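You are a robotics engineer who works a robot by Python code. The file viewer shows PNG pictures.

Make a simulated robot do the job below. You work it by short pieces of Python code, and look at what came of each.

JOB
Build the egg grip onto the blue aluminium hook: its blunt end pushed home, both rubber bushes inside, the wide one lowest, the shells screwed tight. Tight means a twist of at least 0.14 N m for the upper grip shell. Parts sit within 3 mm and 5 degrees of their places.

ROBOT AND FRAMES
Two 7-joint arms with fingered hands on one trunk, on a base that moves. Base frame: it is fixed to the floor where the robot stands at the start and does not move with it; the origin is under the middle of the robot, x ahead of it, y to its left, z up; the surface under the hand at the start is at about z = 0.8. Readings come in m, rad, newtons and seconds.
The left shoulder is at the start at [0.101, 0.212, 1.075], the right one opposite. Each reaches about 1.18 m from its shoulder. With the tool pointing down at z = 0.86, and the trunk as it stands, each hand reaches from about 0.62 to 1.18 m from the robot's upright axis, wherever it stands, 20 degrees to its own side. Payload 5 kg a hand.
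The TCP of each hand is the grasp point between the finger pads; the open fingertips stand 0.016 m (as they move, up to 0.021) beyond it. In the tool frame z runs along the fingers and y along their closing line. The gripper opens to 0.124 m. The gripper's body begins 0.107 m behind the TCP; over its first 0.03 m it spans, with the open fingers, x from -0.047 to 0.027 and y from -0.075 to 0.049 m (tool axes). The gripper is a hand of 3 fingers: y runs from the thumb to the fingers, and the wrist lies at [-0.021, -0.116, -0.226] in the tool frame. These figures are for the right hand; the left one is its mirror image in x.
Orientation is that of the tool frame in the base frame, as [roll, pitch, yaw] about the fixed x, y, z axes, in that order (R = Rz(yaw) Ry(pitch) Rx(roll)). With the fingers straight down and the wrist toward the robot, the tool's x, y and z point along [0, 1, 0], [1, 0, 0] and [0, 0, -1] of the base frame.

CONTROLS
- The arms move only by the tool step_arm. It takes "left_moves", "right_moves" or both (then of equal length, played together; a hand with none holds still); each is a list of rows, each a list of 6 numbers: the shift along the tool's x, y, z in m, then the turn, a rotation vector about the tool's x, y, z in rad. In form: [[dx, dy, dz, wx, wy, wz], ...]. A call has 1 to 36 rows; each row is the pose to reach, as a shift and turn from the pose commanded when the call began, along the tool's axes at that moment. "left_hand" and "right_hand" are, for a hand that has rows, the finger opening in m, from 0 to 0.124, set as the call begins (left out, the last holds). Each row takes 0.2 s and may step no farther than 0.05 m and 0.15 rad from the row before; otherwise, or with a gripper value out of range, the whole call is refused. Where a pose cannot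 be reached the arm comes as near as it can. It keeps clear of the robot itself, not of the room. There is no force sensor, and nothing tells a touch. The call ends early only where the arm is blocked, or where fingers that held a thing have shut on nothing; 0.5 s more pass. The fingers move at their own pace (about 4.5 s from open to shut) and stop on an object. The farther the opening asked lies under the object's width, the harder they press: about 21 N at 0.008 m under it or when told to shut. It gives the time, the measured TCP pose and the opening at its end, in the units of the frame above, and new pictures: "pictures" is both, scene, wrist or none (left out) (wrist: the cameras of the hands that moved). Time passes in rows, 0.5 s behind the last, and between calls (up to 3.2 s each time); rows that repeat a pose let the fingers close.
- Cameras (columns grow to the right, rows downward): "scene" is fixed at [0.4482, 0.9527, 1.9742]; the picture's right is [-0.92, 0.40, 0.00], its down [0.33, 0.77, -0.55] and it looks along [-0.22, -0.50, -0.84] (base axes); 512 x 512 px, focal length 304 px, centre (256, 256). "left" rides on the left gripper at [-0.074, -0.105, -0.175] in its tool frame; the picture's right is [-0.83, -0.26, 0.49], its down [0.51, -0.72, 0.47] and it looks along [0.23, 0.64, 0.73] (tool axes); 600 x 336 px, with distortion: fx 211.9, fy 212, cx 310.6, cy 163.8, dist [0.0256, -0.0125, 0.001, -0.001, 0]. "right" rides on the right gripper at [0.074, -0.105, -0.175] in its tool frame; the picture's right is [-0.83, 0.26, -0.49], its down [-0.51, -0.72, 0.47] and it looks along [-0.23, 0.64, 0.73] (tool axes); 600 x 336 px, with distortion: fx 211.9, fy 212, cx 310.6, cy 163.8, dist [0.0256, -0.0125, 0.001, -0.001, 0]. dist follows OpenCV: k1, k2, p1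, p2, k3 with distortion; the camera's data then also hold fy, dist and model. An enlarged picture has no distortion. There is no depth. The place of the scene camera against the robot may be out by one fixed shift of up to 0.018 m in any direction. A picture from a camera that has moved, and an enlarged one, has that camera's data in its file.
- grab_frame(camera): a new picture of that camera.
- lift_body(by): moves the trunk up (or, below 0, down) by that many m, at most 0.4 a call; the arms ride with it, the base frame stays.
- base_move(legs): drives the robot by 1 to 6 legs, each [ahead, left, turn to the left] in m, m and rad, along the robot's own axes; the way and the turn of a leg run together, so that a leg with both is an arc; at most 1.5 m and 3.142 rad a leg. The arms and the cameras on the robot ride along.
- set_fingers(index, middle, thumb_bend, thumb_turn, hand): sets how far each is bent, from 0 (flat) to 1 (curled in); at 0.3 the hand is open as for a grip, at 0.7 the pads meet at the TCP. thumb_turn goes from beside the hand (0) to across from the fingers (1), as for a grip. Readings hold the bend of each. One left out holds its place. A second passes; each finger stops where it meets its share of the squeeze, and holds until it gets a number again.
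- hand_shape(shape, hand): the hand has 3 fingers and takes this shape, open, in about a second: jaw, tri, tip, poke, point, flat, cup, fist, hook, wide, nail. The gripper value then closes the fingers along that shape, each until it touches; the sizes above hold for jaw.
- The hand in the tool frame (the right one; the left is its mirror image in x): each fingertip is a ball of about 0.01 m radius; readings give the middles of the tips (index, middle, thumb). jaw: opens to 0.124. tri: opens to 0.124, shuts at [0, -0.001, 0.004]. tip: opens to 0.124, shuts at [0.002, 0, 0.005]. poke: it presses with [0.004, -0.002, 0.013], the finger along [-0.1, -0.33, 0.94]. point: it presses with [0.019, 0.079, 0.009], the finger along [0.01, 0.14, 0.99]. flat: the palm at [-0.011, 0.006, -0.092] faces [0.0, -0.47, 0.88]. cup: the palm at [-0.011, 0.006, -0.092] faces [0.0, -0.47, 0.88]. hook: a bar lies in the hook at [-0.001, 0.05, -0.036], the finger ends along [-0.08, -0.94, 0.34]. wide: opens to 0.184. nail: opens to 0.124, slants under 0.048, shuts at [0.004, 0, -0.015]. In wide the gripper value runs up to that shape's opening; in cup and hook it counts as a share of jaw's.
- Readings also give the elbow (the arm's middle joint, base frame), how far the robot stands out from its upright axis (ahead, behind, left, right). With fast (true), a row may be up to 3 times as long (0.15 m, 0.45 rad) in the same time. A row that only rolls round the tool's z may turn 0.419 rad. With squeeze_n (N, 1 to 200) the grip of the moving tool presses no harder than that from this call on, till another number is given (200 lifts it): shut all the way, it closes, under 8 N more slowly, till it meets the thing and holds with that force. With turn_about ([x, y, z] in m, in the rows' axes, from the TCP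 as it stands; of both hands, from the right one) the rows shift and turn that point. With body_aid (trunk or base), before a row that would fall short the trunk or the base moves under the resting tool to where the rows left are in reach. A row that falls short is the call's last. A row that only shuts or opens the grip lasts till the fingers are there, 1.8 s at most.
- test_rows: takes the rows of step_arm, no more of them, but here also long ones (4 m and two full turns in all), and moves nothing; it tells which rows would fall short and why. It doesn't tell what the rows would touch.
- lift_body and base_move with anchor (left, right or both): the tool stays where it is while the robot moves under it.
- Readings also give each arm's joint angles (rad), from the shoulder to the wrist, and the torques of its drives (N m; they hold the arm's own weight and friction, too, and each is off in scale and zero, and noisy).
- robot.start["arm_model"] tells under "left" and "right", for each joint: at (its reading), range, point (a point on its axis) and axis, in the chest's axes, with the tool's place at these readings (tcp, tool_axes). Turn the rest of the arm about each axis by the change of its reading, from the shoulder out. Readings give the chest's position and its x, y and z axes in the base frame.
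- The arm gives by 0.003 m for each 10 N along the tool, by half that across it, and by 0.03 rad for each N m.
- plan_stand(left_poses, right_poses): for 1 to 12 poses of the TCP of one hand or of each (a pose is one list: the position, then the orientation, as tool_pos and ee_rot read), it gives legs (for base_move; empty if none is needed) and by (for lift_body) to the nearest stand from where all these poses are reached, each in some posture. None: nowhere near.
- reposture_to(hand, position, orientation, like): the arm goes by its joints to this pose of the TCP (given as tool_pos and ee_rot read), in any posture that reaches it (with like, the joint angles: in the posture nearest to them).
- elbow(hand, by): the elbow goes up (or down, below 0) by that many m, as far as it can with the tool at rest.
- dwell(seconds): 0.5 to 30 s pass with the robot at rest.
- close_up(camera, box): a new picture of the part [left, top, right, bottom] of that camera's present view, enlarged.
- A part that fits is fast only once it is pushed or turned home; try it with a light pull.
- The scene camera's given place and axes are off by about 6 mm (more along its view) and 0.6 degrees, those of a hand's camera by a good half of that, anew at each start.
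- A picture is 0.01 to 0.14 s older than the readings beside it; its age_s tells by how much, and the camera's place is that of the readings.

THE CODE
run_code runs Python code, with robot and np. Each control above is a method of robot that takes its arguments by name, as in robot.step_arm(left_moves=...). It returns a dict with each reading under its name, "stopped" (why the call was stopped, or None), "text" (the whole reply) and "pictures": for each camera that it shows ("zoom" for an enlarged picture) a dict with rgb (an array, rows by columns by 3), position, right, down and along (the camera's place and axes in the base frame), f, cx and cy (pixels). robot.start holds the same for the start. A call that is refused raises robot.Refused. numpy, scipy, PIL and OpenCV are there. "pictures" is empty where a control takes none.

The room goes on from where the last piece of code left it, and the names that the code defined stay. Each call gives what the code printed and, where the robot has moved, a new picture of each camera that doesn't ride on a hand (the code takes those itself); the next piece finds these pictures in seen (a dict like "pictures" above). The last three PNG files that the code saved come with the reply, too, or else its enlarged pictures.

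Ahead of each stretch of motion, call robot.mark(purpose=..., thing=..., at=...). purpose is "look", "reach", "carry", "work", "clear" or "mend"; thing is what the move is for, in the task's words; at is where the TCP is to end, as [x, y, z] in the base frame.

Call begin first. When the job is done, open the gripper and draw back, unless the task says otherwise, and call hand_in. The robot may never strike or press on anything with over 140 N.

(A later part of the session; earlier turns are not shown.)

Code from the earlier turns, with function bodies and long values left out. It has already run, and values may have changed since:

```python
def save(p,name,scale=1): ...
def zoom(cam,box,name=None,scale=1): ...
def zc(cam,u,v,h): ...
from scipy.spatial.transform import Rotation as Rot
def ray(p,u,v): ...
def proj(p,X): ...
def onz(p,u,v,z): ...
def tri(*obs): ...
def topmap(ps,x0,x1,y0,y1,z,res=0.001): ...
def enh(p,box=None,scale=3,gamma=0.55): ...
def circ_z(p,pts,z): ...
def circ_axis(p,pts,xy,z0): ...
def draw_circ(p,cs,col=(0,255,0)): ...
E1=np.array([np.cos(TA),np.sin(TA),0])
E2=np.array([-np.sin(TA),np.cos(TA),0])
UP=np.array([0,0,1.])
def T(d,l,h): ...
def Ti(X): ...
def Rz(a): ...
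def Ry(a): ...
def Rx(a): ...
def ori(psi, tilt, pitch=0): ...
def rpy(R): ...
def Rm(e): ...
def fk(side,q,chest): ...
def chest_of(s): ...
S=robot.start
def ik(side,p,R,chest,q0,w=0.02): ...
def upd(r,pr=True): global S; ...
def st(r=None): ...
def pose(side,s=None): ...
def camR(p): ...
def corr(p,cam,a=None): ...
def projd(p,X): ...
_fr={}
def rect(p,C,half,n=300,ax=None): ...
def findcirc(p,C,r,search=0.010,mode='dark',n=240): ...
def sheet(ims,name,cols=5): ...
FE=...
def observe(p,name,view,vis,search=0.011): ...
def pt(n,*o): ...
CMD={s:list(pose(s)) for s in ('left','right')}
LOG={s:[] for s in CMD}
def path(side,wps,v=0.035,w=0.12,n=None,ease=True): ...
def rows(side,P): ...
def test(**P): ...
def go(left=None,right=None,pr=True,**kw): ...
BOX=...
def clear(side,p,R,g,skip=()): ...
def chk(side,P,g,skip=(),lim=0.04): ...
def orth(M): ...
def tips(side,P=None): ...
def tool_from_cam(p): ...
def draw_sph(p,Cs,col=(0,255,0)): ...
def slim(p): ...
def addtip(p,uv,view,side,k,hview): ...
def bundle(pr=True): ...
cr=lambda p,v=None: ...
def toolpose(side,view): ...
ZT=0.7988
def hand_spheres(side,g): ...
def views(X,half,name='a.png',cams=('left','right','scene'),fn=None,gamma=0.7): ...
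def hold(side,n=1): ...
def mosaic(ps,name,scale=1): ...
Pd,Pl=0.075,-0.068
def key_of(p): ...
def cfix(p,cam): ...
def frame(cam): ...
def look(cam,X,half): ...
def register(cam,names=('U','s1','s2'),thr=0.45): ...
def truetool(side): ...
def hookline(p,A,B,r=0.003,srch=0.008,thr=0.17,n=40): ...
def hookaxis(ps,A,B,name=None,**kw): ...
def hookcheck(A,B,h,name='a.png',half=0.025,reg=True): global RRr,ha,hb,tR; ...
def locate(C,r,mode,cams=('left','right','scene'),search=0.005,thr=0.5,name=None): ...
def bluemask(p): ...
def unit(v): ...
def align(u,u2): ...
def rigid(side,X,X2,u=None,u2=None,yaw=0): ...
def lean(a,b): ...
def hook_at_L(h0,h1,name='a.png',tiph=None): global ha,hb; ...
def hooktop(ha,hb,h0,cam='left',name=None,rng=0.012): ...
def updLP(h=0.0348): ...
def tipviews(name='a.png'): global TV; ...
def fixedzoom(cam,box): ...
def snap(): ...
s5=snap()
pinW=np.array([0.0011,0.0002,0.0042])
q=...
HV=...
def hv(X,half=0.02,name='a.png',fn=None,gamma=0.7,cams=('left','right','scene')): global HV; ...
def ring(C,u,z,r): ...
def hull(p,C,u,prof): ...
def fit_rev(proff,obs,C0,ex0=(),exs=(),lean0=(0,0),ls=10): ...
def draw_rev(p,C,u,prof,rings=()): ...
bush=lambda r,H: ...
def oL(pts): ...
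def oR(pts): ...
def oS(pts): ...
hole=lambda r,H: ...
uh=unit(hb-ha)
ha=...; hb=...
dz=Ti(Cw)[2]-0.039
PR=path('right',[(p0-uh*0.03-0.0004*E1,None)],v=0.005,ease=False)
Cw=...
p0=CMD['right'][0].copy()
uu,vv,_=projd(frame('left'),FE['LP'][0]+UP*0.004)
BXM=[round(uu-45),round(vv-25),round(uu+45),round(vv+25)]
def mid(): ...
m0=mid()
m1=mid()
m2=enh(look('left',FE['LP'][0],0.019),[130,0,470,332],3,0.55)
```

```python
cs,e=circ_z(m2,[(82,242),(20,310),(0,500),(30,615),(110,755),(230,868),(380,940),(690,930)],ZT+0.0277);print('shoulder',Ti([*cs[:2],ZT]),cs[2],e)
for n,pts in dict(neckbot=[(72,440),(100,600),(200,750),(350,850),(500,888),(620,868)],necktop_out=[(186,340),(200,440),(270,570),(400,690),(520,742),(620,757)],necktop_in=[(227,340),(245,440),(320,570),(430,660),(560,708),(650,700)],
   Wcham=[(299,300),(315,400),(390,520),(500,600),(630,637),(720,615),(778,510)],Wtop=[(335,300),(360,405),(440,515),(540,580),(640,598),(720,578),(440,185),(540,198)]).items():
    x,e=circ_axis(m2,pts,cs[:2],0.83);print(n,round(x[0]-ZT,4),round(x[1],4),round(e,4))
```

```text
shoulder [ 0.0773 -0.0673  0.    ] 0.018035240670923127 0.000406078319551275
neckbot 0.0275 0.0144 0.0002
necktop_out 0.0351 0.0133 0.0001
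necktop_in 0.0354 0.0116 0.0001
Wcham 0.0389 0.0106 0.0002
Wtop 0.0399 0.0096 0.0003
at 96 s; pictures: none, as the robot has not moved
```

```python
p0=CMD['right'][0].copy();R_=CMD['right'][1];lat=unit(np.cross(R_[:,1],-UP))
Bt=Ti(FE['B'][0]);print(Bt)
pB=look('scene',FE['B'][0],0.02);X,rr,sc,v=findcirc(pB,FE['B'][0],0.0033,0.006);XB=onz(pB,*proj(pB,X),ZT+0.011);print(Ti(XB),sc);Bt=Ti(XB)
RB=ori(-5,32);gB=T(Bt[0],Bt[1],0.0108)-RB@pinW
PR=path('right',[(p0-lat*0.04+UP*0.025,None),(T(.11,-.27,.165),None),(T(.15,-.55,.175),ori(5,32)),(T(.175,-.85,.12),RB),(gB+UP*0.02,RB)],v=0.037)
chk('right',PR,0.026);print(len(PR));test(right=PR+[(gB,RB)]);print(max(np.linalg.norm(PR[i+1][0]-PR[i][0]) for i in range(len(PR)-1)))
robot.mark(purpose='reach',thing='narrow rubber bush',at=[float(x) for x in gB])
go(right=PR,right_hand=0.027)
tR,RRr=truetool('right');print('cam-cmd',tR-CMD['right'][0]);tp=tips('right',CMD['right'])
XB2=locate(XB,0.0033,'dark',('right','scene'))
hv(XB+UP*0.01,0.035,cams=('right','scene'),fn=lambda p_:draw_circ(draw_sph(p_,[(tp[0],0.0088),(tp[2],0.0108)]),[(*XB,0.0033)]),gamma=0.6)
```

```text
[ 0.178  -0.8886  0.008 ]
[ 0.178  -0.8851  0.011 ] 0.7301324605941772
clearance {'pins': (18, 25), 'prack': (17, 28), 'table': (19, 28), 'blue': (13, 0), 'hand': (15, 0)}
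29
every row is in reach
right fingertips at the last pose, as now bent (base frame): [[0.74, -0.303, 0.808], [0.723, -0.353, 0.855], [0.696, -0.315, 0.809]]
0.042820308001726676
right at [ 0.1745 -0.8882  0.0336] err mm [-2.9 -0.8 -0.2] mrad [4. 2. 4.] gap 0.0286 [0.0022, 0.023, 0.0054] [-0.0002, -0.0243, 0.003] 
  q [1.086, 1.227, -0.871, 1.121, 2.166, -0.766, -0.325] tau [29.59, 37.16, 19.4, 5.76, 0.85, 0.55, 0.88] elbow [-0.36 -0.9   0.34]
cam-cmd [-0.0026 -0.0012  0.0003]
   right [ 0.1782 -0.8833  0.011 ] 0.003 0.71
   scene [ 0.1779 -0.8853  0.011 ] 0.0033 0.61
located [ 0.1778 -0.8836  0.0123] [0.0003 0.0003]
at 102 s; pictures: scene, a.png
```

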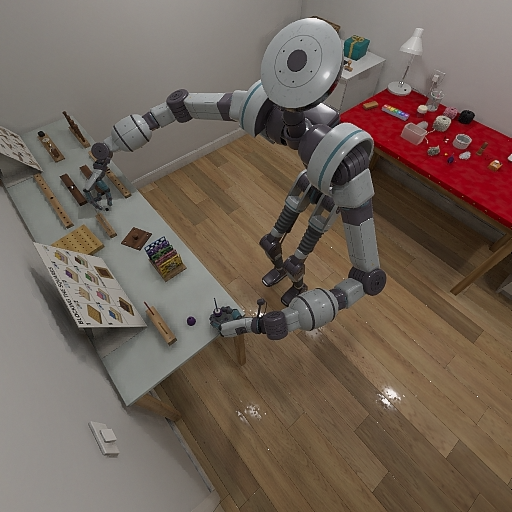

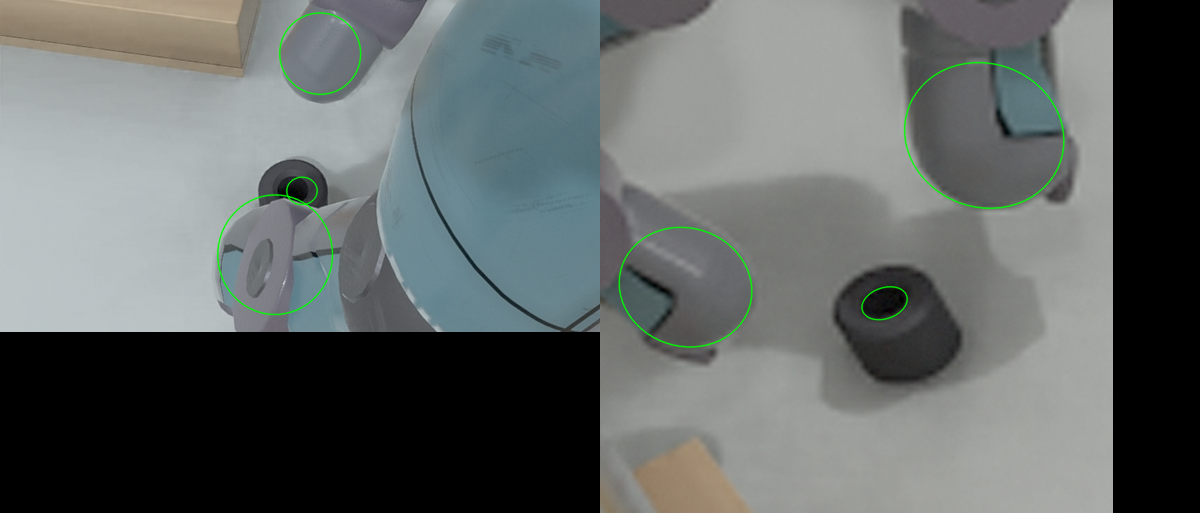

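```python
XB=T(.1783,-.8835,.012);gB=T(.1785,-.8835,0.0112)-RB@pinW
go(right=path('right',[(gB,RB)],v=0.005),right_hand=0.022)
tR,RRr=truetool('right');print('cam-cmd',tR-CMD['right'][0]);tp=tips('right',CMD['right'])
XB2=locate(XB,0.0033,'dark',('right','scene'))
hv(XB,0.028,cams=('right','scene'),fn=lambda p_:draw_circ(draw_sph(p_,[(tp[0],0.0088),(tp[2],0.0108)]),[(*XB,0.0033)]),gamma=0.6)
```

```text
right at [ 0.1789 -0.886   0.0182] err mm [0.7 0.9 4. ] mrad [3. 2. 2.] gap 0.022 [0.0024, 0.0207, 0.0054] [0.0018, -0.0182, 0.0029] 
  q [1.075, 1.199, -0.864, 1.089, 2.164, -0.763, -0.347] tau [26.32, 35.91, 17.15, 6.86, 0.07, -0.05, 0.7] elbow [-0.35 -0.9   0.33]
cam-cmd [-0.0001 -0.0005  0.0022]
   right [ 0.179  -0.8839  0.012 ] 0.0033 1.01
   scene [ 0.1806 -0.8847  0.012 ] 0.0032 0.64
located [ 0.18   -0.8842  0.0118] [0.0009 0.0009]
at 104 s; pictures: scene, a.png
```

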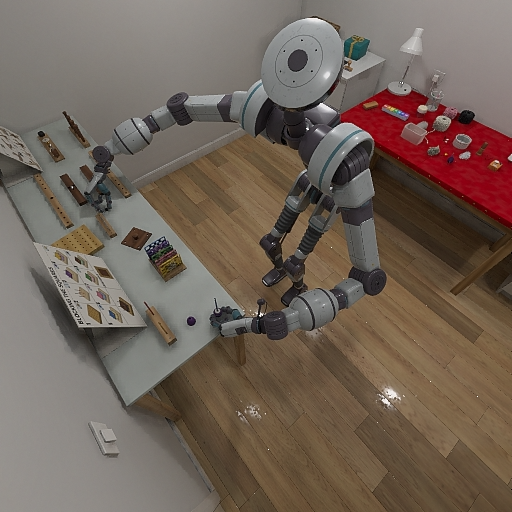

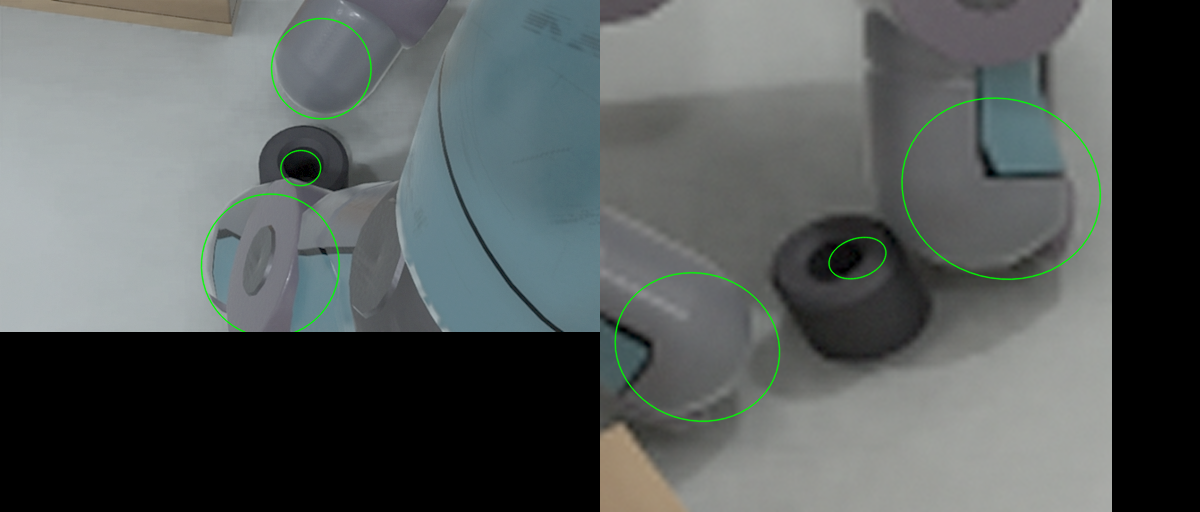

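```python
def orip(psi,tilt,pitch):
    R=ori(psi,tilt);lat=unit(np.cross(R[:,1],-UP));return Rot.from_rotvec(lat*np.radians(pitch)).as_matrix()@R
RB=orip(-5,50,2.5);gB=T(.1800,-.8838,0.0118)-RB@pinW
BOX['bar']=(.01,.05,-1.35,-.92,0,.025);BOX['dowels']=(.02,.09,-1.7,-1.33,0,.14)
print(Ti(onz(corr(s5,'scene'),487,728-512,ZT)),Ti(onz(corr(s5,'scene'),345,800-512,ZT)))
PR=path('right',[(T(.1795,-.8838,0.016)-ori(-5,38)@pinW,ori(-5,38)),(gB+UP*0.003,RB),(gB,RB)],v=0.003,w=0.09);chk('right',PR,0.024);test(right=PR)
q,e,mg=ik('right',gB,RB,chest_of(S),np.array(S['right_joint angles']),w=0.002);print(q,Ti(fk('right',q,chest_of(S))[2]))
go(right=PR,right_hand=0.025)
tR,RRr=truetool('right');print('cam-cmd',tR-CMD['right'][0]);tp=tips('right',CMD['right'])
XB=T(.180,-.8842,.0118)
XB2=locate(XB,0.0033,'dark',('right','scene'))
hv(XB,0.028,cams=('right','scene'),fn=lambda p_:draw_circ(draw_sph(p_,[(tp[0],0.0088),(tp[2],0.0108)]),[(*XB,0.0033)]),gamma=0.6)
```

```text
Traceback (most recent call last):
  File "code68", line 6, in <module>
    print(Ti(onz(corr(s5,'scene'),487,728-512,ZT)),Ti(onz(corr(s5,'scene'),345,800-512,ZT)))
                 ~~~~^^^^^^^^^^^^
  File "code12", line 16, in corr
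    raw=p.get('raw',(np.array(p['position']),camR(p)))
        ^^^^^
AttributeError: 'list' object has no attribute 'get'
at 104 s; pictures: none, as the robot has not moved
```

```python
sR=cfix(zoom('scene',[30,100,160,230]),'scene');save(sR,'a.png',1.6)
PR=path('right',[(T(.1795,-.8838,0.016)-ori(-5,38)@pinW,ori(-5,38)),(gB+UP*0.003,RB),(gB,RB)],v=0.003,w=0.09);chk('right',PR,0.024);test(right=PR)
q,e,mg=ik('right',gB,RB,chest_of(S),np.array(S['right_joint angles']),w=0.002);print(q,Ti(fk('right',q,chest_of(S))[2]))
f_=frame('scene');print(Ti(onz(f_,85.6,148,ZT)),Ti(onz(f_,60.6,160.6,ZT)))
```

```text
clearance {'pins': (33, 0), 'prack': (15, 4), 'slat1': (29, 5), 'slat2': (29, 5), 'table': (1, 5)}
every row is in reach
right fingertips at the last pose, as now bent (base frame): [[0.741, -0.302, 0.809], [0.729, -0.362, 0.84], [0.703, -0.311, 0.812]]
[ 1.0323  1.0338 -0.6231  0.7937  2.2739 -1.0677 -0.4262] [[-0.4986 -0.3815  0.4715]
 [-0.4981 -0.4652  0.4715]
 [-0.4554 -0.5883  0.4113]
 [-0.3216 -0.8645  0.2727]
 [-0.2127 -0.9484  0.2244]
 [ 0.0536 -1.0639  0.1473]
 [ 0.0883 -1.0332  0.1177]]
[ 0.0639 -1.4267  0.    ] [ 0.2203 -1.41    0.    ]
at 104 s; pictures: scene, a.png
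```

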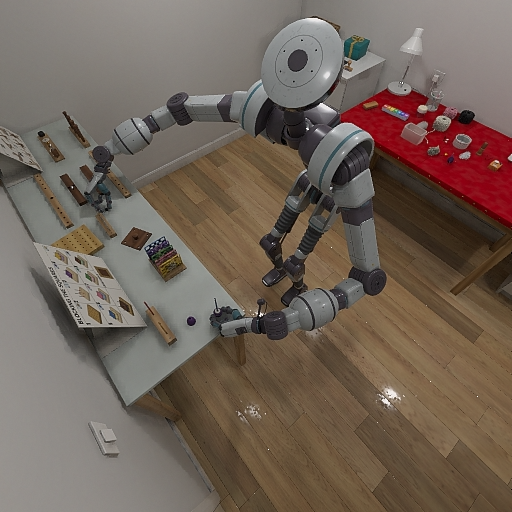

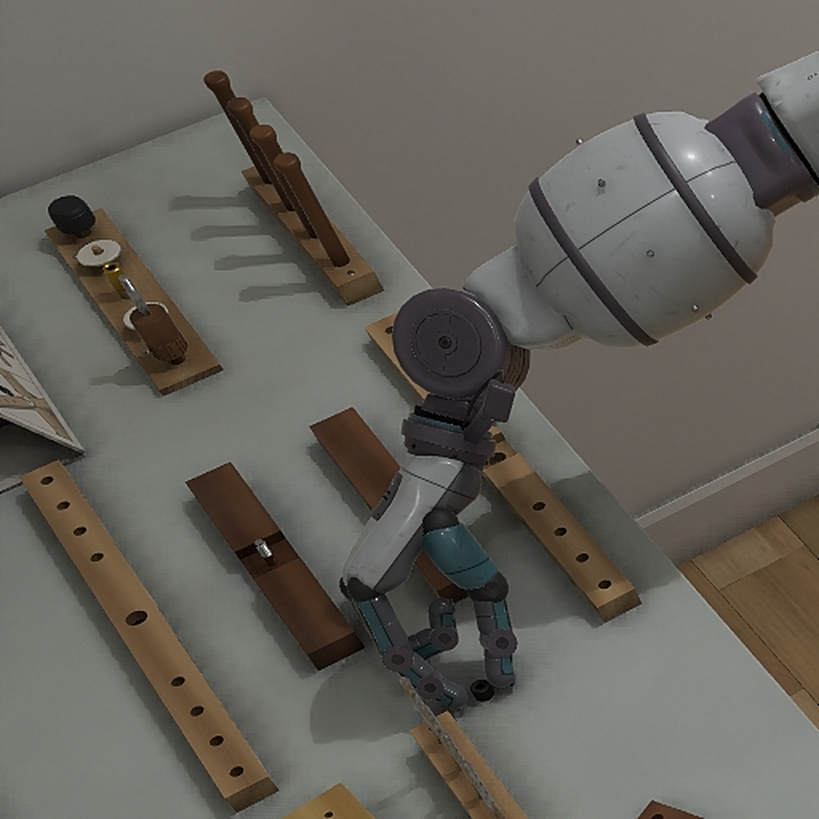

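```python
robot.mark(purpose='reach',thing='narrow rubber bush',at=[float(x) for x in gB])
go(right=PR,right_hand=0.025)
tR,RRr=truetool('right');print('cam-cmd',tR-CMD['right'][0]);tp=tips('right',CMD['right'])
XB=T(.180,-.8842,.0118)
XB2=locate(XB,0.0033,'dark',('right','scene'))
hv(XB,0.028,cams=('right','scene'),fn=lambda p_:draw_circ(draw_sph(p_,[(tp[0],0.0088),(tp[2],0.0108)]),[(*XB,0.0033)]),gamma=0.6)
```

```text
right at [ 0.1784 -0.8869  0.0155] err mm [-1.4  0.5  1.8] mrad [ 2. -6. -0.] gap 0.0269 [0.0015, 0.0221, 0.0049] [0.0008, -0.0234, 0.0027] 
  q [1.07, 1.063, -0.744, 0.803, 2.379, -1.035, -0.457] tau [26.61, 35.47, 15.29, 7.62, 0.64, -0.1, 0.7] elbow [-0.32 -0.87  0.28]
cam-cmd [-0.0009  0.0012  0.0024]
   right [ 0.1795 -0.8825  0.0118] 0.0033 0.97
   scene [ 0.1806 -0.8848  0.0118] 0.003 0.67
located [ 0.1799 -0.8831  0.0127] [0.0009 0.0009]
at 105 s; pictures: scene, a.png
```

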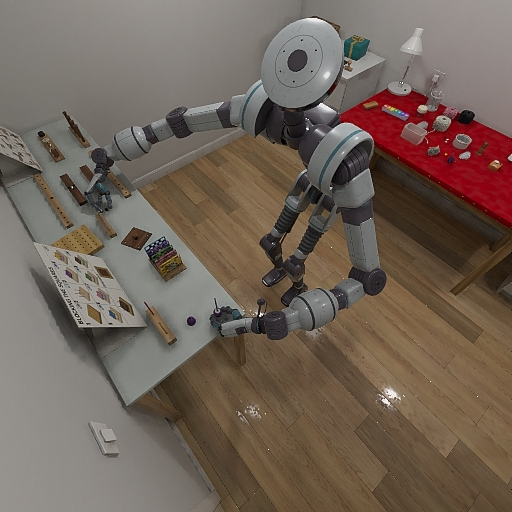

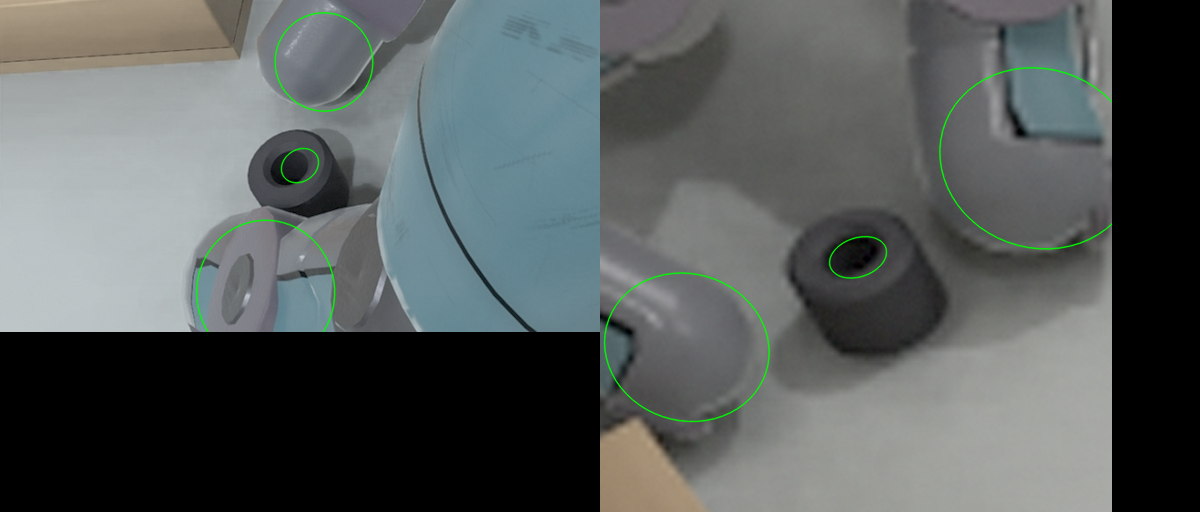

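```python
gB2=gB+UP*0.0009-0.0004*E2
go(right=[(gB2,RB)]*8,right_hand=0.0,squeeze_n=5)
uu,vv,_=projd(frame('right'),XB);BXR=[round(uu-27),round(vv-15),round(uu+27),round(vv+15)]
w0=enh(fixedzoom('right',BXR),None,1,0.5)
robot.mark(purpose='carry',thing='narrow rubber bush',at=[float(x) for x in T(Pd,Pl,0.055)])
go(right=path('right',[(gB2+UP*0.012,RB)],v=0.004))
w1=enh(fixedzoom('right',BXR),None,1,0.5);mosaic([w0,w1],'a.png')
hv(XB+UP*0.01,0.025,'b.png',cams=('scene',),gamma=0.6)
```

```text
right at [ 0.1778 -0.887   0.0155] err mm [-2.   0.5  0.9] mrad [ 1. -1. -1.] gap 0.0094 [0.0028, 0.0141, 0.0056] [0.001, -0.0159, 0.0035] 
  q [1.07, 1.065, -0.745, 0.805, 2.375, -1.033, -0.452] tau [29.68, 37.2, 15.47, 6.78, 0.9, -0.05, 0.68] elbow [-0.32 -0.87  0.29]
right at [ 0.1786 -0.8867  0.0257] err mm [-1.3  1.  -0.9] mrad [ 1. -1. -1.] gap 0.0102 [0.0028, 0.0141, 0.0056] [0.0002, -0.0171, 0.0039] 
  q [1.068, 1.082, -0.74, 0.833, 2.372, -1.03, -0.433] tau [30.59, 38.2, 17.32, 8.62, 1.24, -0.09, 0.75] elbow [-0.33 -0.88  0.29]
at 109 s; pictures: scene, a.png, b.png
```

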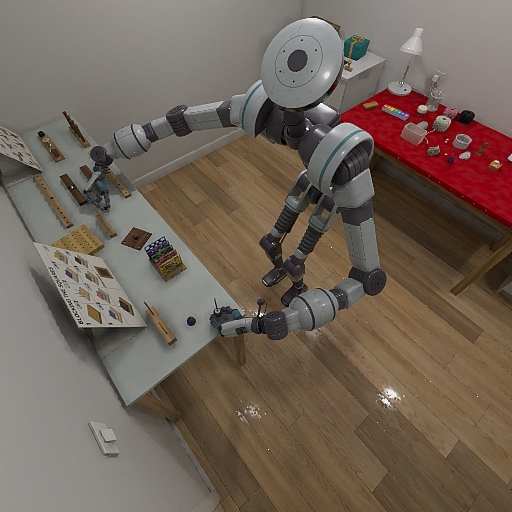

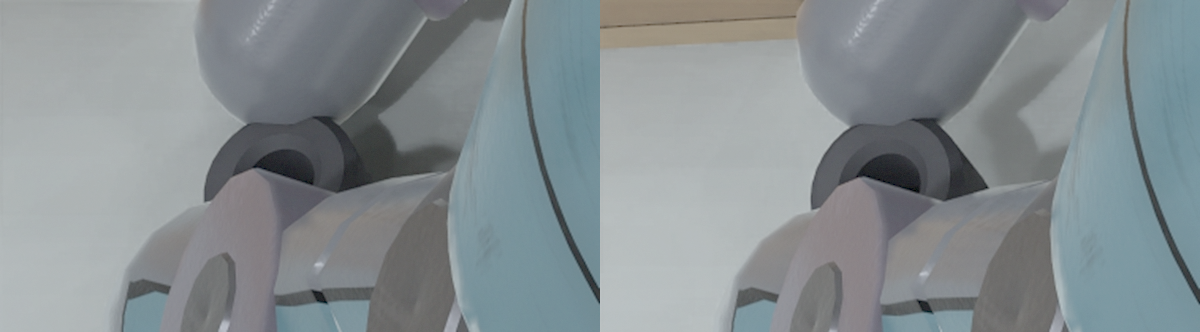

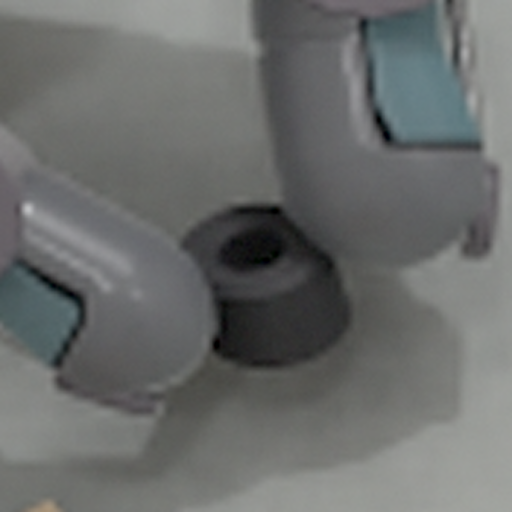

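```python
w1b=enh(fixedzoom('right',BXR),[150,50,450,250],2,0.45)
upd(robot.dwell(seconds=1.0),False);print(S['right_finger_gap'],S['right_fingertips'])
w2=enh(fixedzoom('right',BXR),[150,50,450,250],2,0.45);mosaic([w1b,w2],'a.png')
hv(XB+UP*0.01,0.025,'b.png',cams=('left','scene',),gamma=0.5)
```

```text
0.0112 [[0.0028, 0.0141, 0.0056], [-0.0122, -0.0036, -0.064], [0.0009, -0.0173, 0.0033]]
at 110 s; pictures: scene, a.png, b.png
```

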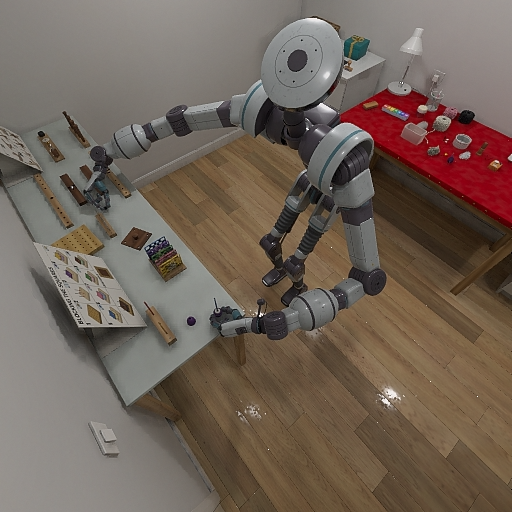

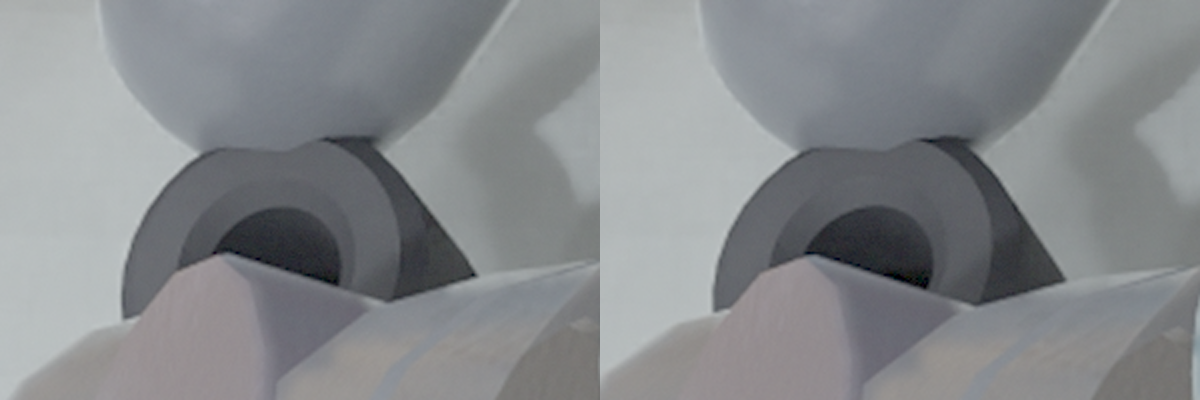

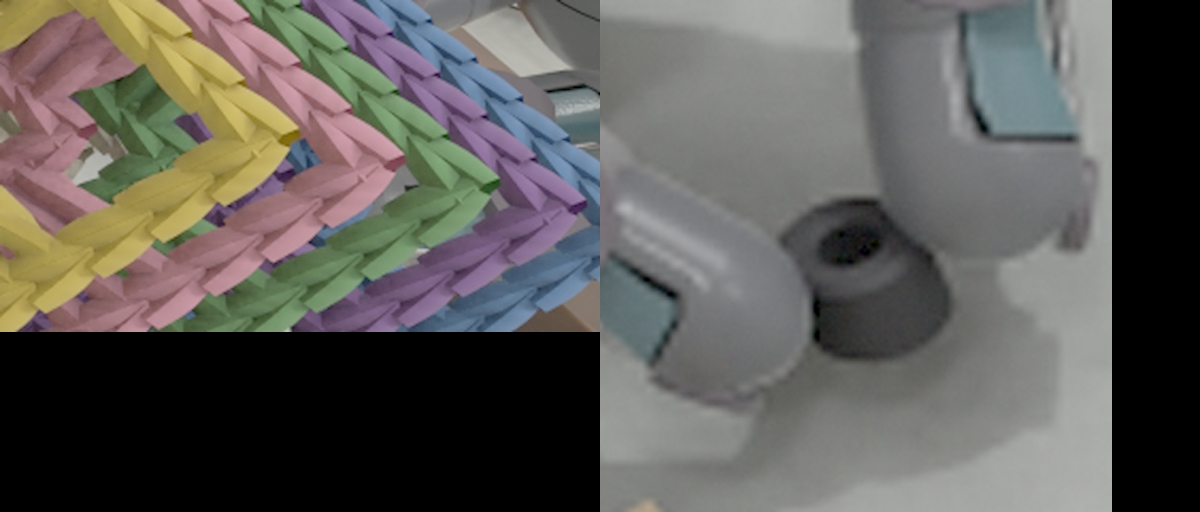

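```python
def hookP(h0=0.046,h1=0.125,cams=('left','right','scene')):
    global ha,hb,uh
    c=FE['LP'][0];A_,B_=c+UP*(h0-0.0348),c+UP*(h1-0.0348)
    ps=[look(c_,X,0.03) for c_ in cams for X in (A_+UP*0.022,B_-UP*0.022)]
    ha,hb=hookaxis([p for p in ps if p is not None],A_,B_,None,r=0.0026);uh=unit(hb-ha)
def onaxis(h): return ha+uh*(h+ZT-ha[2])/uh[2]
register('left',('U','s1'));hookP(cams=('left','scene'));top,_=hooktop(ha,hb,0.156,rng=0.004)
RT=orip(10,50,2.5);tgt=top+UP*(0.0135+0.007)-RT@pinW;p0=CMD['right'][0].copy()
PR=path('right',[(p0+UP*0.075-E1*0.01,RB),(T(.175,-.80,.145),RB),(T(.21,-.47,.16),orip(3,50,2.5)),(tgt+UP*0.015+E1*0.03-E2*0.06,RT),(tgt,RT)],v=0.032);chk('right',PR,0.012);print(len(PR));test(right=PR)
go(right=PR)
register('left',('U','s1'));register('right',('U','s1'))
hookP();top,_=hooktop(ha,hb,0.156,rng=0.003)
hv(top+UP*0.008,0.018,gamma=0.5)
w3=enh(fixedzoom('right',BXR),[150,50,450,250],2,0.45);mosaic([w2,w3],'b.png')
```

```text
left reg ['U', 's1'] [ 0.0006  0.0007 -0.0003 -0.0001  0.0001 -0.0001] 0.4
left 31 0.0057; left 35 0.0057; scene 38 0.0053; scene 38 0.0053; axis [ 0.0762 -0.0677  0.046 ] [ 0.0757 -0.0678  0.125 ] lean deg d,l [-0.36 -0.11] rms mm 0.03
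hook top [ 0.0755 -0.0679  0.156 ] 
clearance {'squares': (39, 16), 'pins': (38, 5), 'prack': (25, 0), 'table': (32, 0), 'blue': (12, 33)}
34
every row is in reach
right fingertips at the last pose, as now bent (base frame): [[0.4, 0.453, 0.975], [0.414, 0.389, 1.01], [0.374, 0.437, 0.977]]
right at [ 0.0756 -0.0725  0.1779] err mm [-0.2 -0.8 -0.5] mrad [-2. -2. -6.] gap 0.0117 [0.0028, 0.0141, 0.0056] [0.0009, -0.0173, 0.0033] 
  q [1.356, 0.548, -1.194, 2.004, 0.719, -0.85, 1.562] tau [36.56, 3.89, 20.81, 13.06, -0.92, 1.36, 0.75] elbow [-0.15 -0.68  0.23]
left reg ['U', 's1'] [ 0.0006  0.0007 -0.0001 -0.0001  0.0001 -0.    ] 0.3
right no marks
left 31 0.0058; left 35 0.0058; right 4 0.005; right 5 0.005; scene 37 0.0053; scene 37 0.0053; axis [ 0.076  -0.0677  0.046 ] [ 0.0749 -0.0673  0.125 ] lean deg d,l [-0.84  0.31] rms mm 0.24
hook top [ 0.0744 -0.0671  0.156 ]
at 118 s; pictures: scene, a.png, b.png
```

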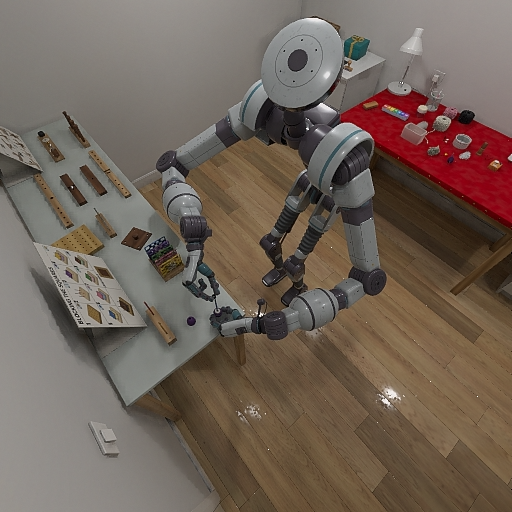

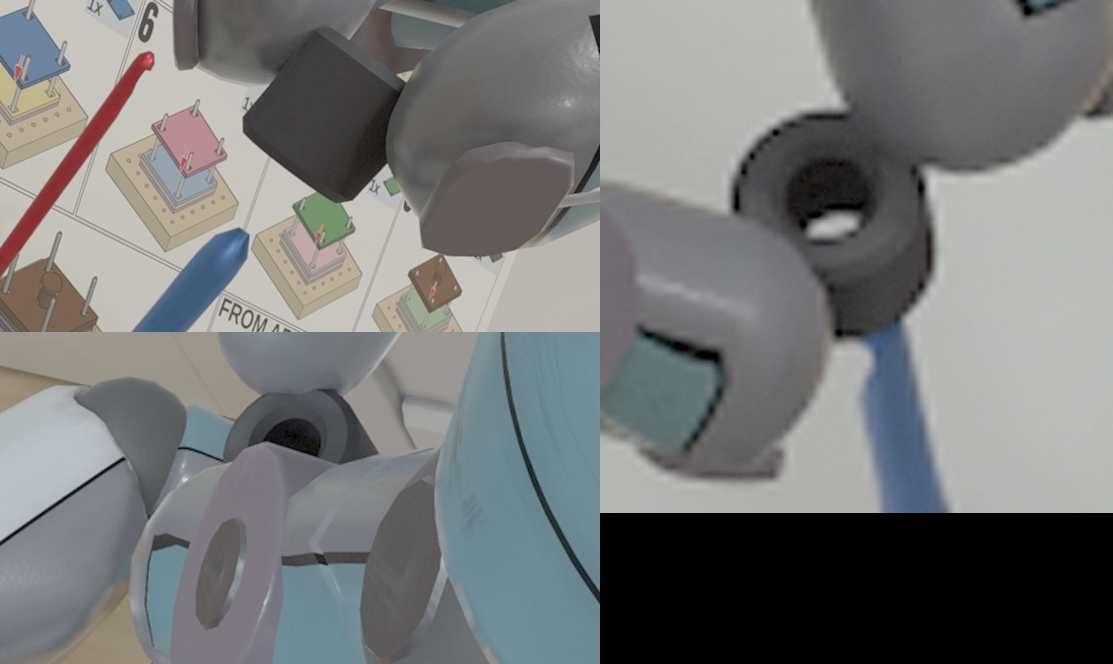

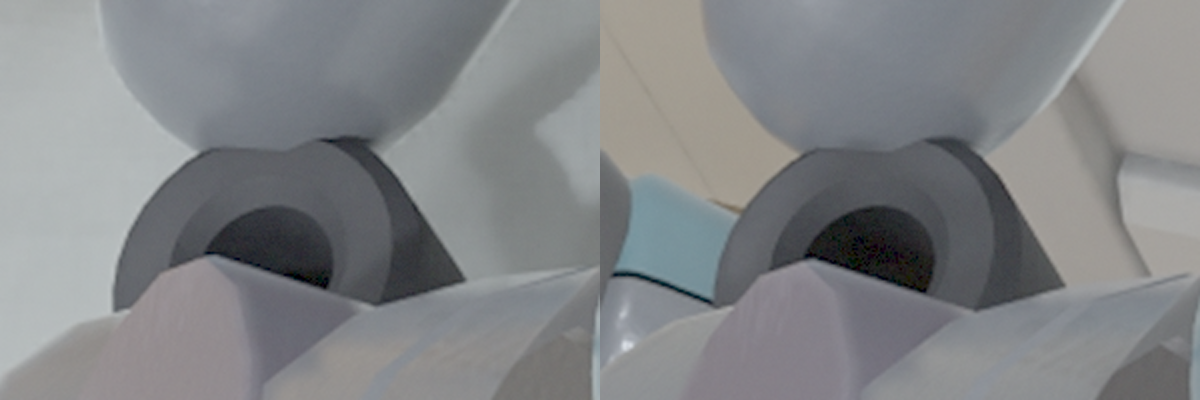

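```python
hookP(cams=('left','scene'));top,_=hooktop(ha,hb,0.156,rng=0.003)
Cb,ub,exb=fit_rev(bush,[(HV['left'],'sil',oL([(244,120),(244,132),(280,72),(316,29),(330,27),(365,52),(400,78),(290,168),(335,200),(348,200),(380,165)])),
 (HV['scene'],'sil',oS([(733,195),(745,155),(780,122),(830,111),(922,170),(934,240),(925,285),(895,320),(850,337)])),(HV['scene'],hole,oS((829,199)))],top+UP*0.007,(0.0075,0.012),(0.001,0.002))
mosaic([draw_sph(draw_rev(p_,Cb,ub,bush(*exb),[(exb[1]-0.001,0.0033),(0.001,0.0033)]),[(top,0.0007)],(255,0,0)) for p_ in HV.values()],'a.png')
```

```text
left 31 0.0058; left 35 0.0058; scene 37 0.0053; scene 38 0.0053; axis [ 0.076  -0.0676  0.046 ] [ 0.0749 -0.0673  0.125 ] lean deg d,l [-0.76  0.18] rms mm 0.03
hook top [ 0.0745 -0.0672  0.156 ] 
base [ 0.0758 -0.068   0.1638] lean [-2.43  0.85] extra [0.0074 0.0116] sd [0.23 0.17 0.15 1.45 0.97 0.1  0.25] rms 0.94
at 118 s; pictures: a.png
```

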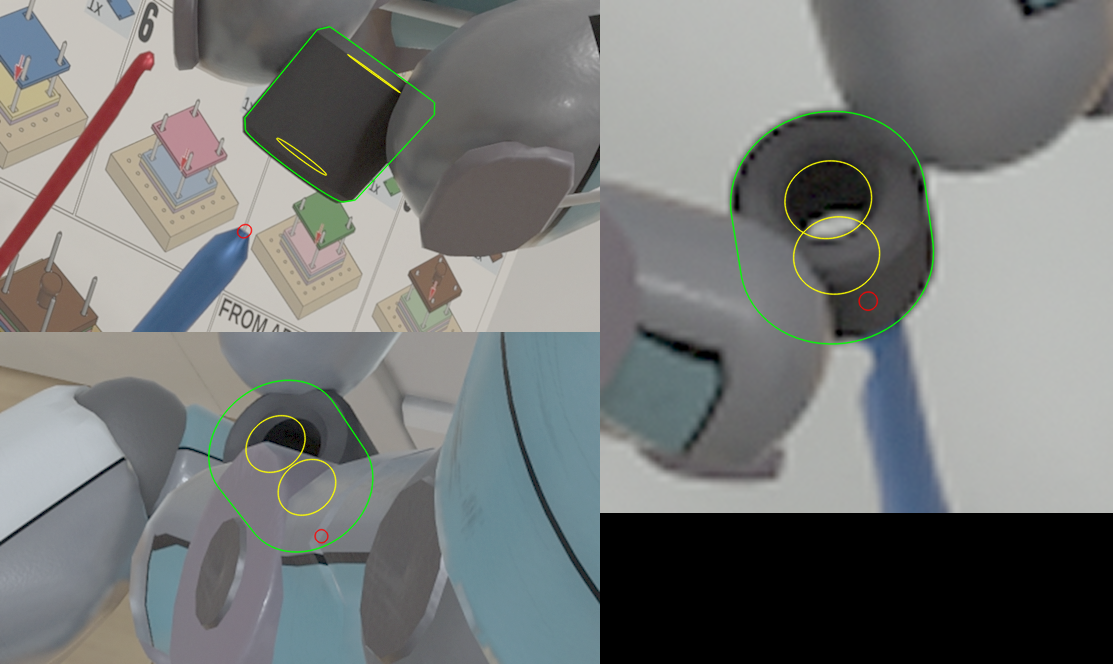

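```python
C2=top+uh*0.0012
w=rigid('right',Cb,C2,ub,uh)
go(right=path('right',[(w[0]+UP*0.003,w[1]),w],n=4))
register('left',('U','s1'))
hookP(cams=('left','scene'));top=onaxis(0.156)
hv(top+UP*0.004,0.014,gamma=0.5,cams=('left','scene'),fn=lambda p_:draw_sph(draw_rev(p_,top+uh*0.0012,uh,bush(0.0074,0.0116),[(0.0106,0.0033),(0.001,0.0033)]),[(top,0.0007)],(255,0,0)))
```

```text
right at [ 0.074  -0.0714  0.1704] err mm [-1.  -0.5 -1.3] mrad [ 1. -2.  1.] gap 0.0097 [0.0028, 0.0141, 0.0056] [0.0014, -0.0166, 0.0041] 
  q [1.349, 0.548, -1.194, 1.99, 0.75, -0.833, 1.552] tau [37.51, 3.92, 19.76, 11.87, -0.8, 1.55, 0.66] elbow [-0.15 -0.69  0.23]
left reg ['U', 's1'] [ 0.0007  0.0007 -0.0002 -0.0001  0.0001 -0.0001] 0.4
left 31 0.0058; left 35 0.0058; scene 38 0.0053; scene 37 0.0053; axis [ 0.0759 -0.0678  0.046 ] [ 0.0747 -0.0677  0.125 ] lean deg d,l [-0.84  0.07] rms mm 0.03
at 119 s; pictures: scene, a.png
```

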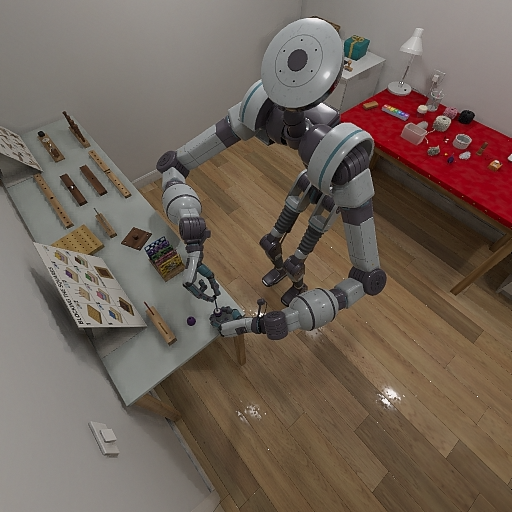

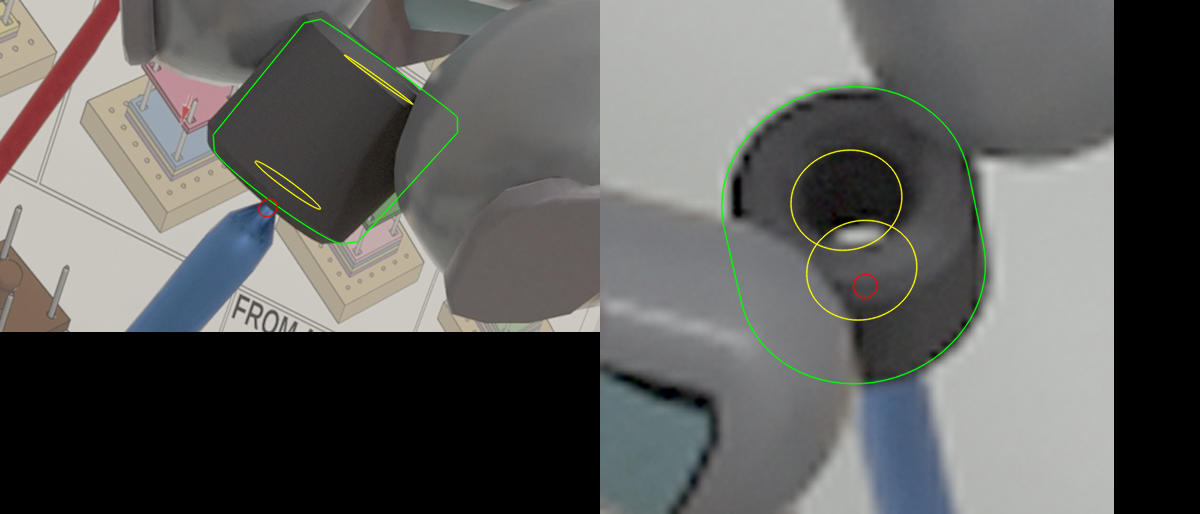

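```python
p0=CMD['right'][0]-0.0006*E2;R_=CMD['right'][1];Cb=top+uh*0.0012
go(right=[(p0,R_)]+[(p0-uh*k*0.002,R_) for k in range(1,7)])
Cb=Cb-uh*0.012
hv(Cb+UP*0.004,0.018,gamma=0.5,cams=('left','scene'),fn=lambda p_:draw_sph(draw_rev(p_,Cb,uh,bush(0.0074,0.0116),[(0.0106,0.0033)]),[(top,0.0007)],(255,0,0)))
```

```text
right at [ 0.0737 -0.0703  0.1593] err mm [-2.   1.  -0.4] mrad [ 1. -2.  1.] gap 0.0097 [0.0028, 0.0141, 0.0056] [0.0014, -0.0166, 0.0041] 
  q [1.333, 0.548, -1.197, 1.979, 0.738, -0.817, 1.543] tau [37.75, 3.27, 19.29, 12.91, -0.64, 1.42, 0.76] elbow [-0.15 -0.68  0.22]
at 120 s; pictures: scene, a.png
```

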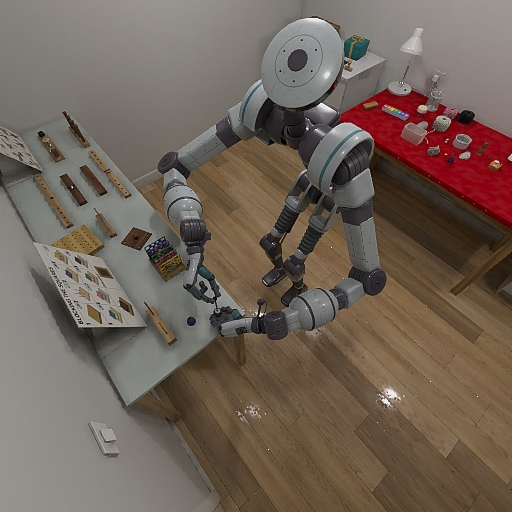

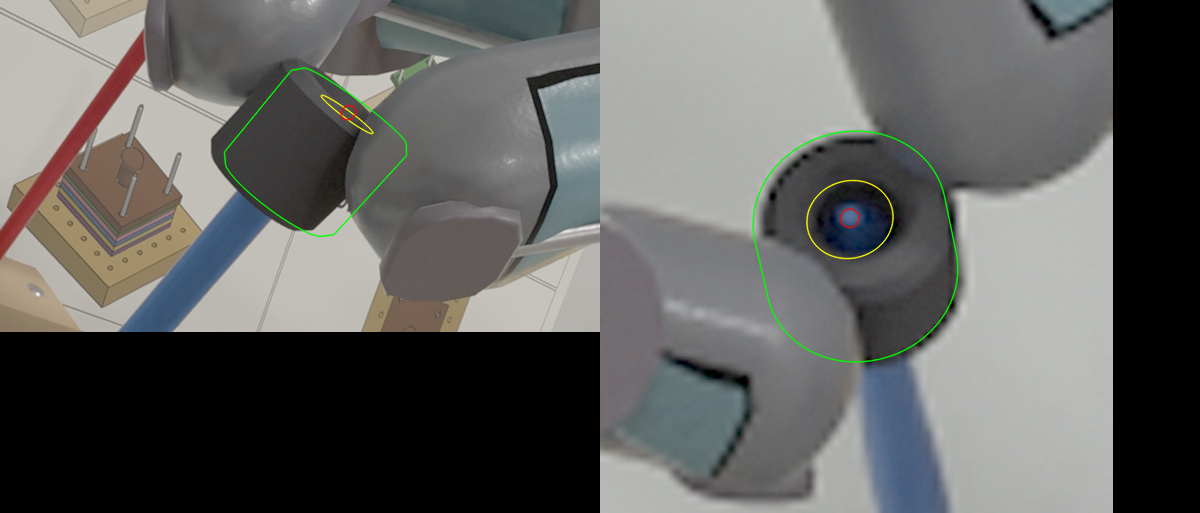

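```python
p0=CMD['right'][0]-0.001*E2;dz=Ti(Cb)[2]-0.0412
PR=path('right',[(p0-uh*0.025,None)],v=0.005,ease=False);PR+=[(p0-uh*(0.025+(dz-0.025)*k),R_) for k in (0.1,0.22,0.36,0.5,0.64,0.76,0.86,0.93,0.975,1)]
chk('right',PR,0.012)
go(right=PR)
Cb=Cb-uh*dz
hv(Cb+UP*0.0,0.025,gamma=0.55)
```

```text
clearance {'U': (38, 15), 'blue': (2, 0), 'hand': (12, 15)}
right at [ 0.0779 -0.0726  0.0564] err mm [0.9 0.6 0.7] mrad [-2. -1.  1.] gap 0.0096 [0.0028, 0.0141, 0.0056] [0.0014, -0.0166, 0.0041] 
  q [1.223, 0.536, -1.25, 1.862, 0.653, -0.667, 1.492] tau [36.39, 5.17, 19.27, 14.82, -0.59, 1.28, 0.8] elbow [-0.18 -0.68  0.18]
at 124 s; pictures: scene, a.png
```

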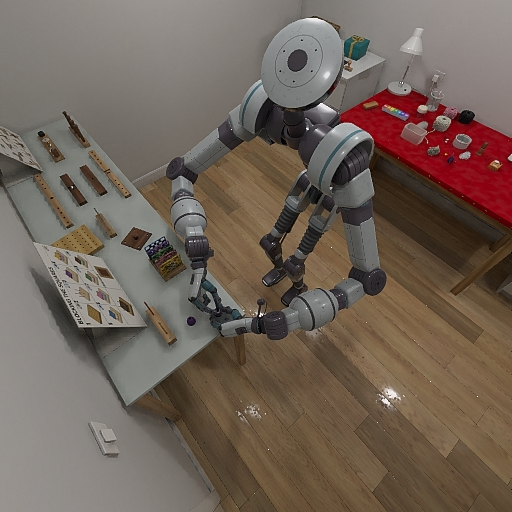

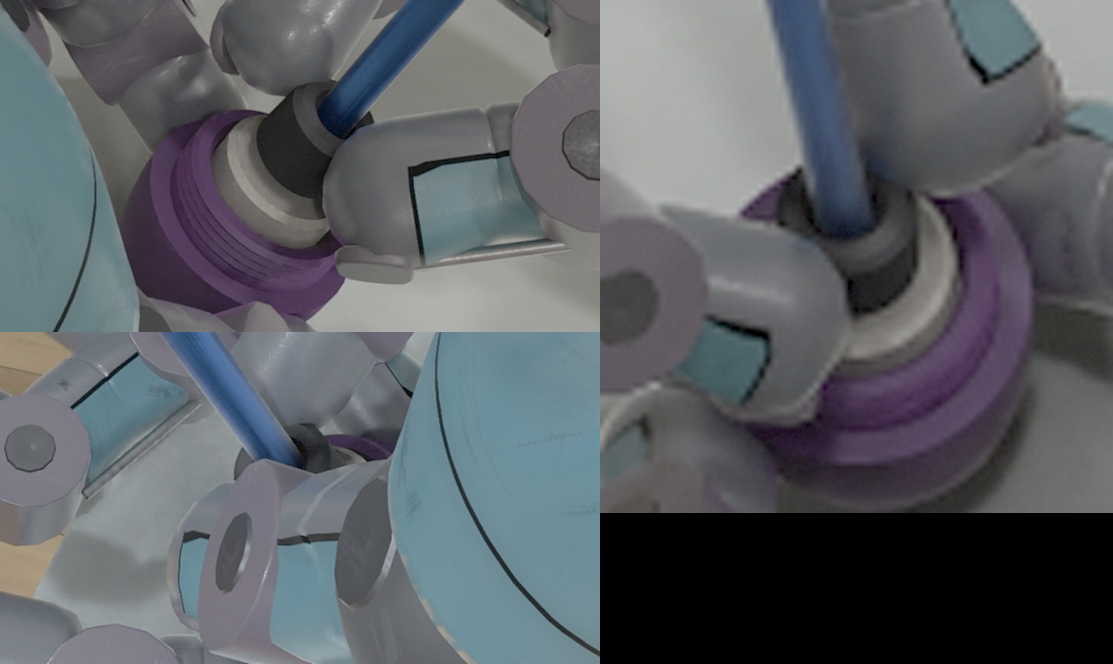

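```python
p0=CMD['right'][0]-0.0005*E1
go(right=[(p0-uh*0.0015,R_),(p0-uh*0.003,R_)]);m0=mid()
robot.mark(purpose='clear',thing='narrow rubber bush',at=[float(x) for x in p0-E2*0.05+UP*0.02])
lat=unit(np.cross(R_[:,1],-UP));p0=CMD['right'][0].copy()
go(right=hold('right',2)+[(p0+UP*0.004,R_),(p0+UP*0.008-lat*0.008,R_),(p0+UP*0.014-lat*0.025,R_),(p0+UP*0.02-lat*0.045+E1*0.005,R_),(p0+UP*0.024-lat*0.06+E1*0.015,R_)],right_hand=0.046,squeeze_n=10)
m1=mid();mosaic([m0,m1],'b.png')
register('left',('U','s1'));register('right',('U','s1'))
hv(T(.076,-.052,.03),0.055,gamma=0.6,cams=('right','scene'))
```

```text
right at [ 0.0759 -0.0732  0.0535] err mm [-0.3 -0.4  0.8] mrad [ 2. -1. -1.] gap 0.0097 [0.0028, 0.0141, 0.0056] [0.0014, -0.0166, 0.0041] 
  q [1.218, 0.536, -1.25, 1.859, 0.651, -0.661, 1.491] tau [35.2, 5.57, 16.63, 14.51, -0.29, 0.9, 0.53] elbow [-0.18 -0.68  0.18]
right at [ 0.1031 -0.1325  0.0765] err mm [ 1.4 -0.2 -0.2] mrad [-1. -2.  1.] gap 0.0444 [0.0, 0.0326, 0.0045] [0.0002, -0.0338, 0.0038] 
  q [1.292, 0.648, -1.265, 1.871, 0.813, -0.604, 1.407] tau [36.85, 6.86, 20.79, 13.7, -0.35, 1.29, 0.77] elbow [-0.18 -0.73  0.22]
left reg ['U', 's1'] [ 0.0006  0.0006 -0.     -0.0001  0.0001 -0.    ] 0.3
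right reg ['s1'] [ 0.0002  0.0005  0.0001 -0.0001  0.0001  0.    ] 0.1
at 128 s; pictures: scene, b.png, a.png
```

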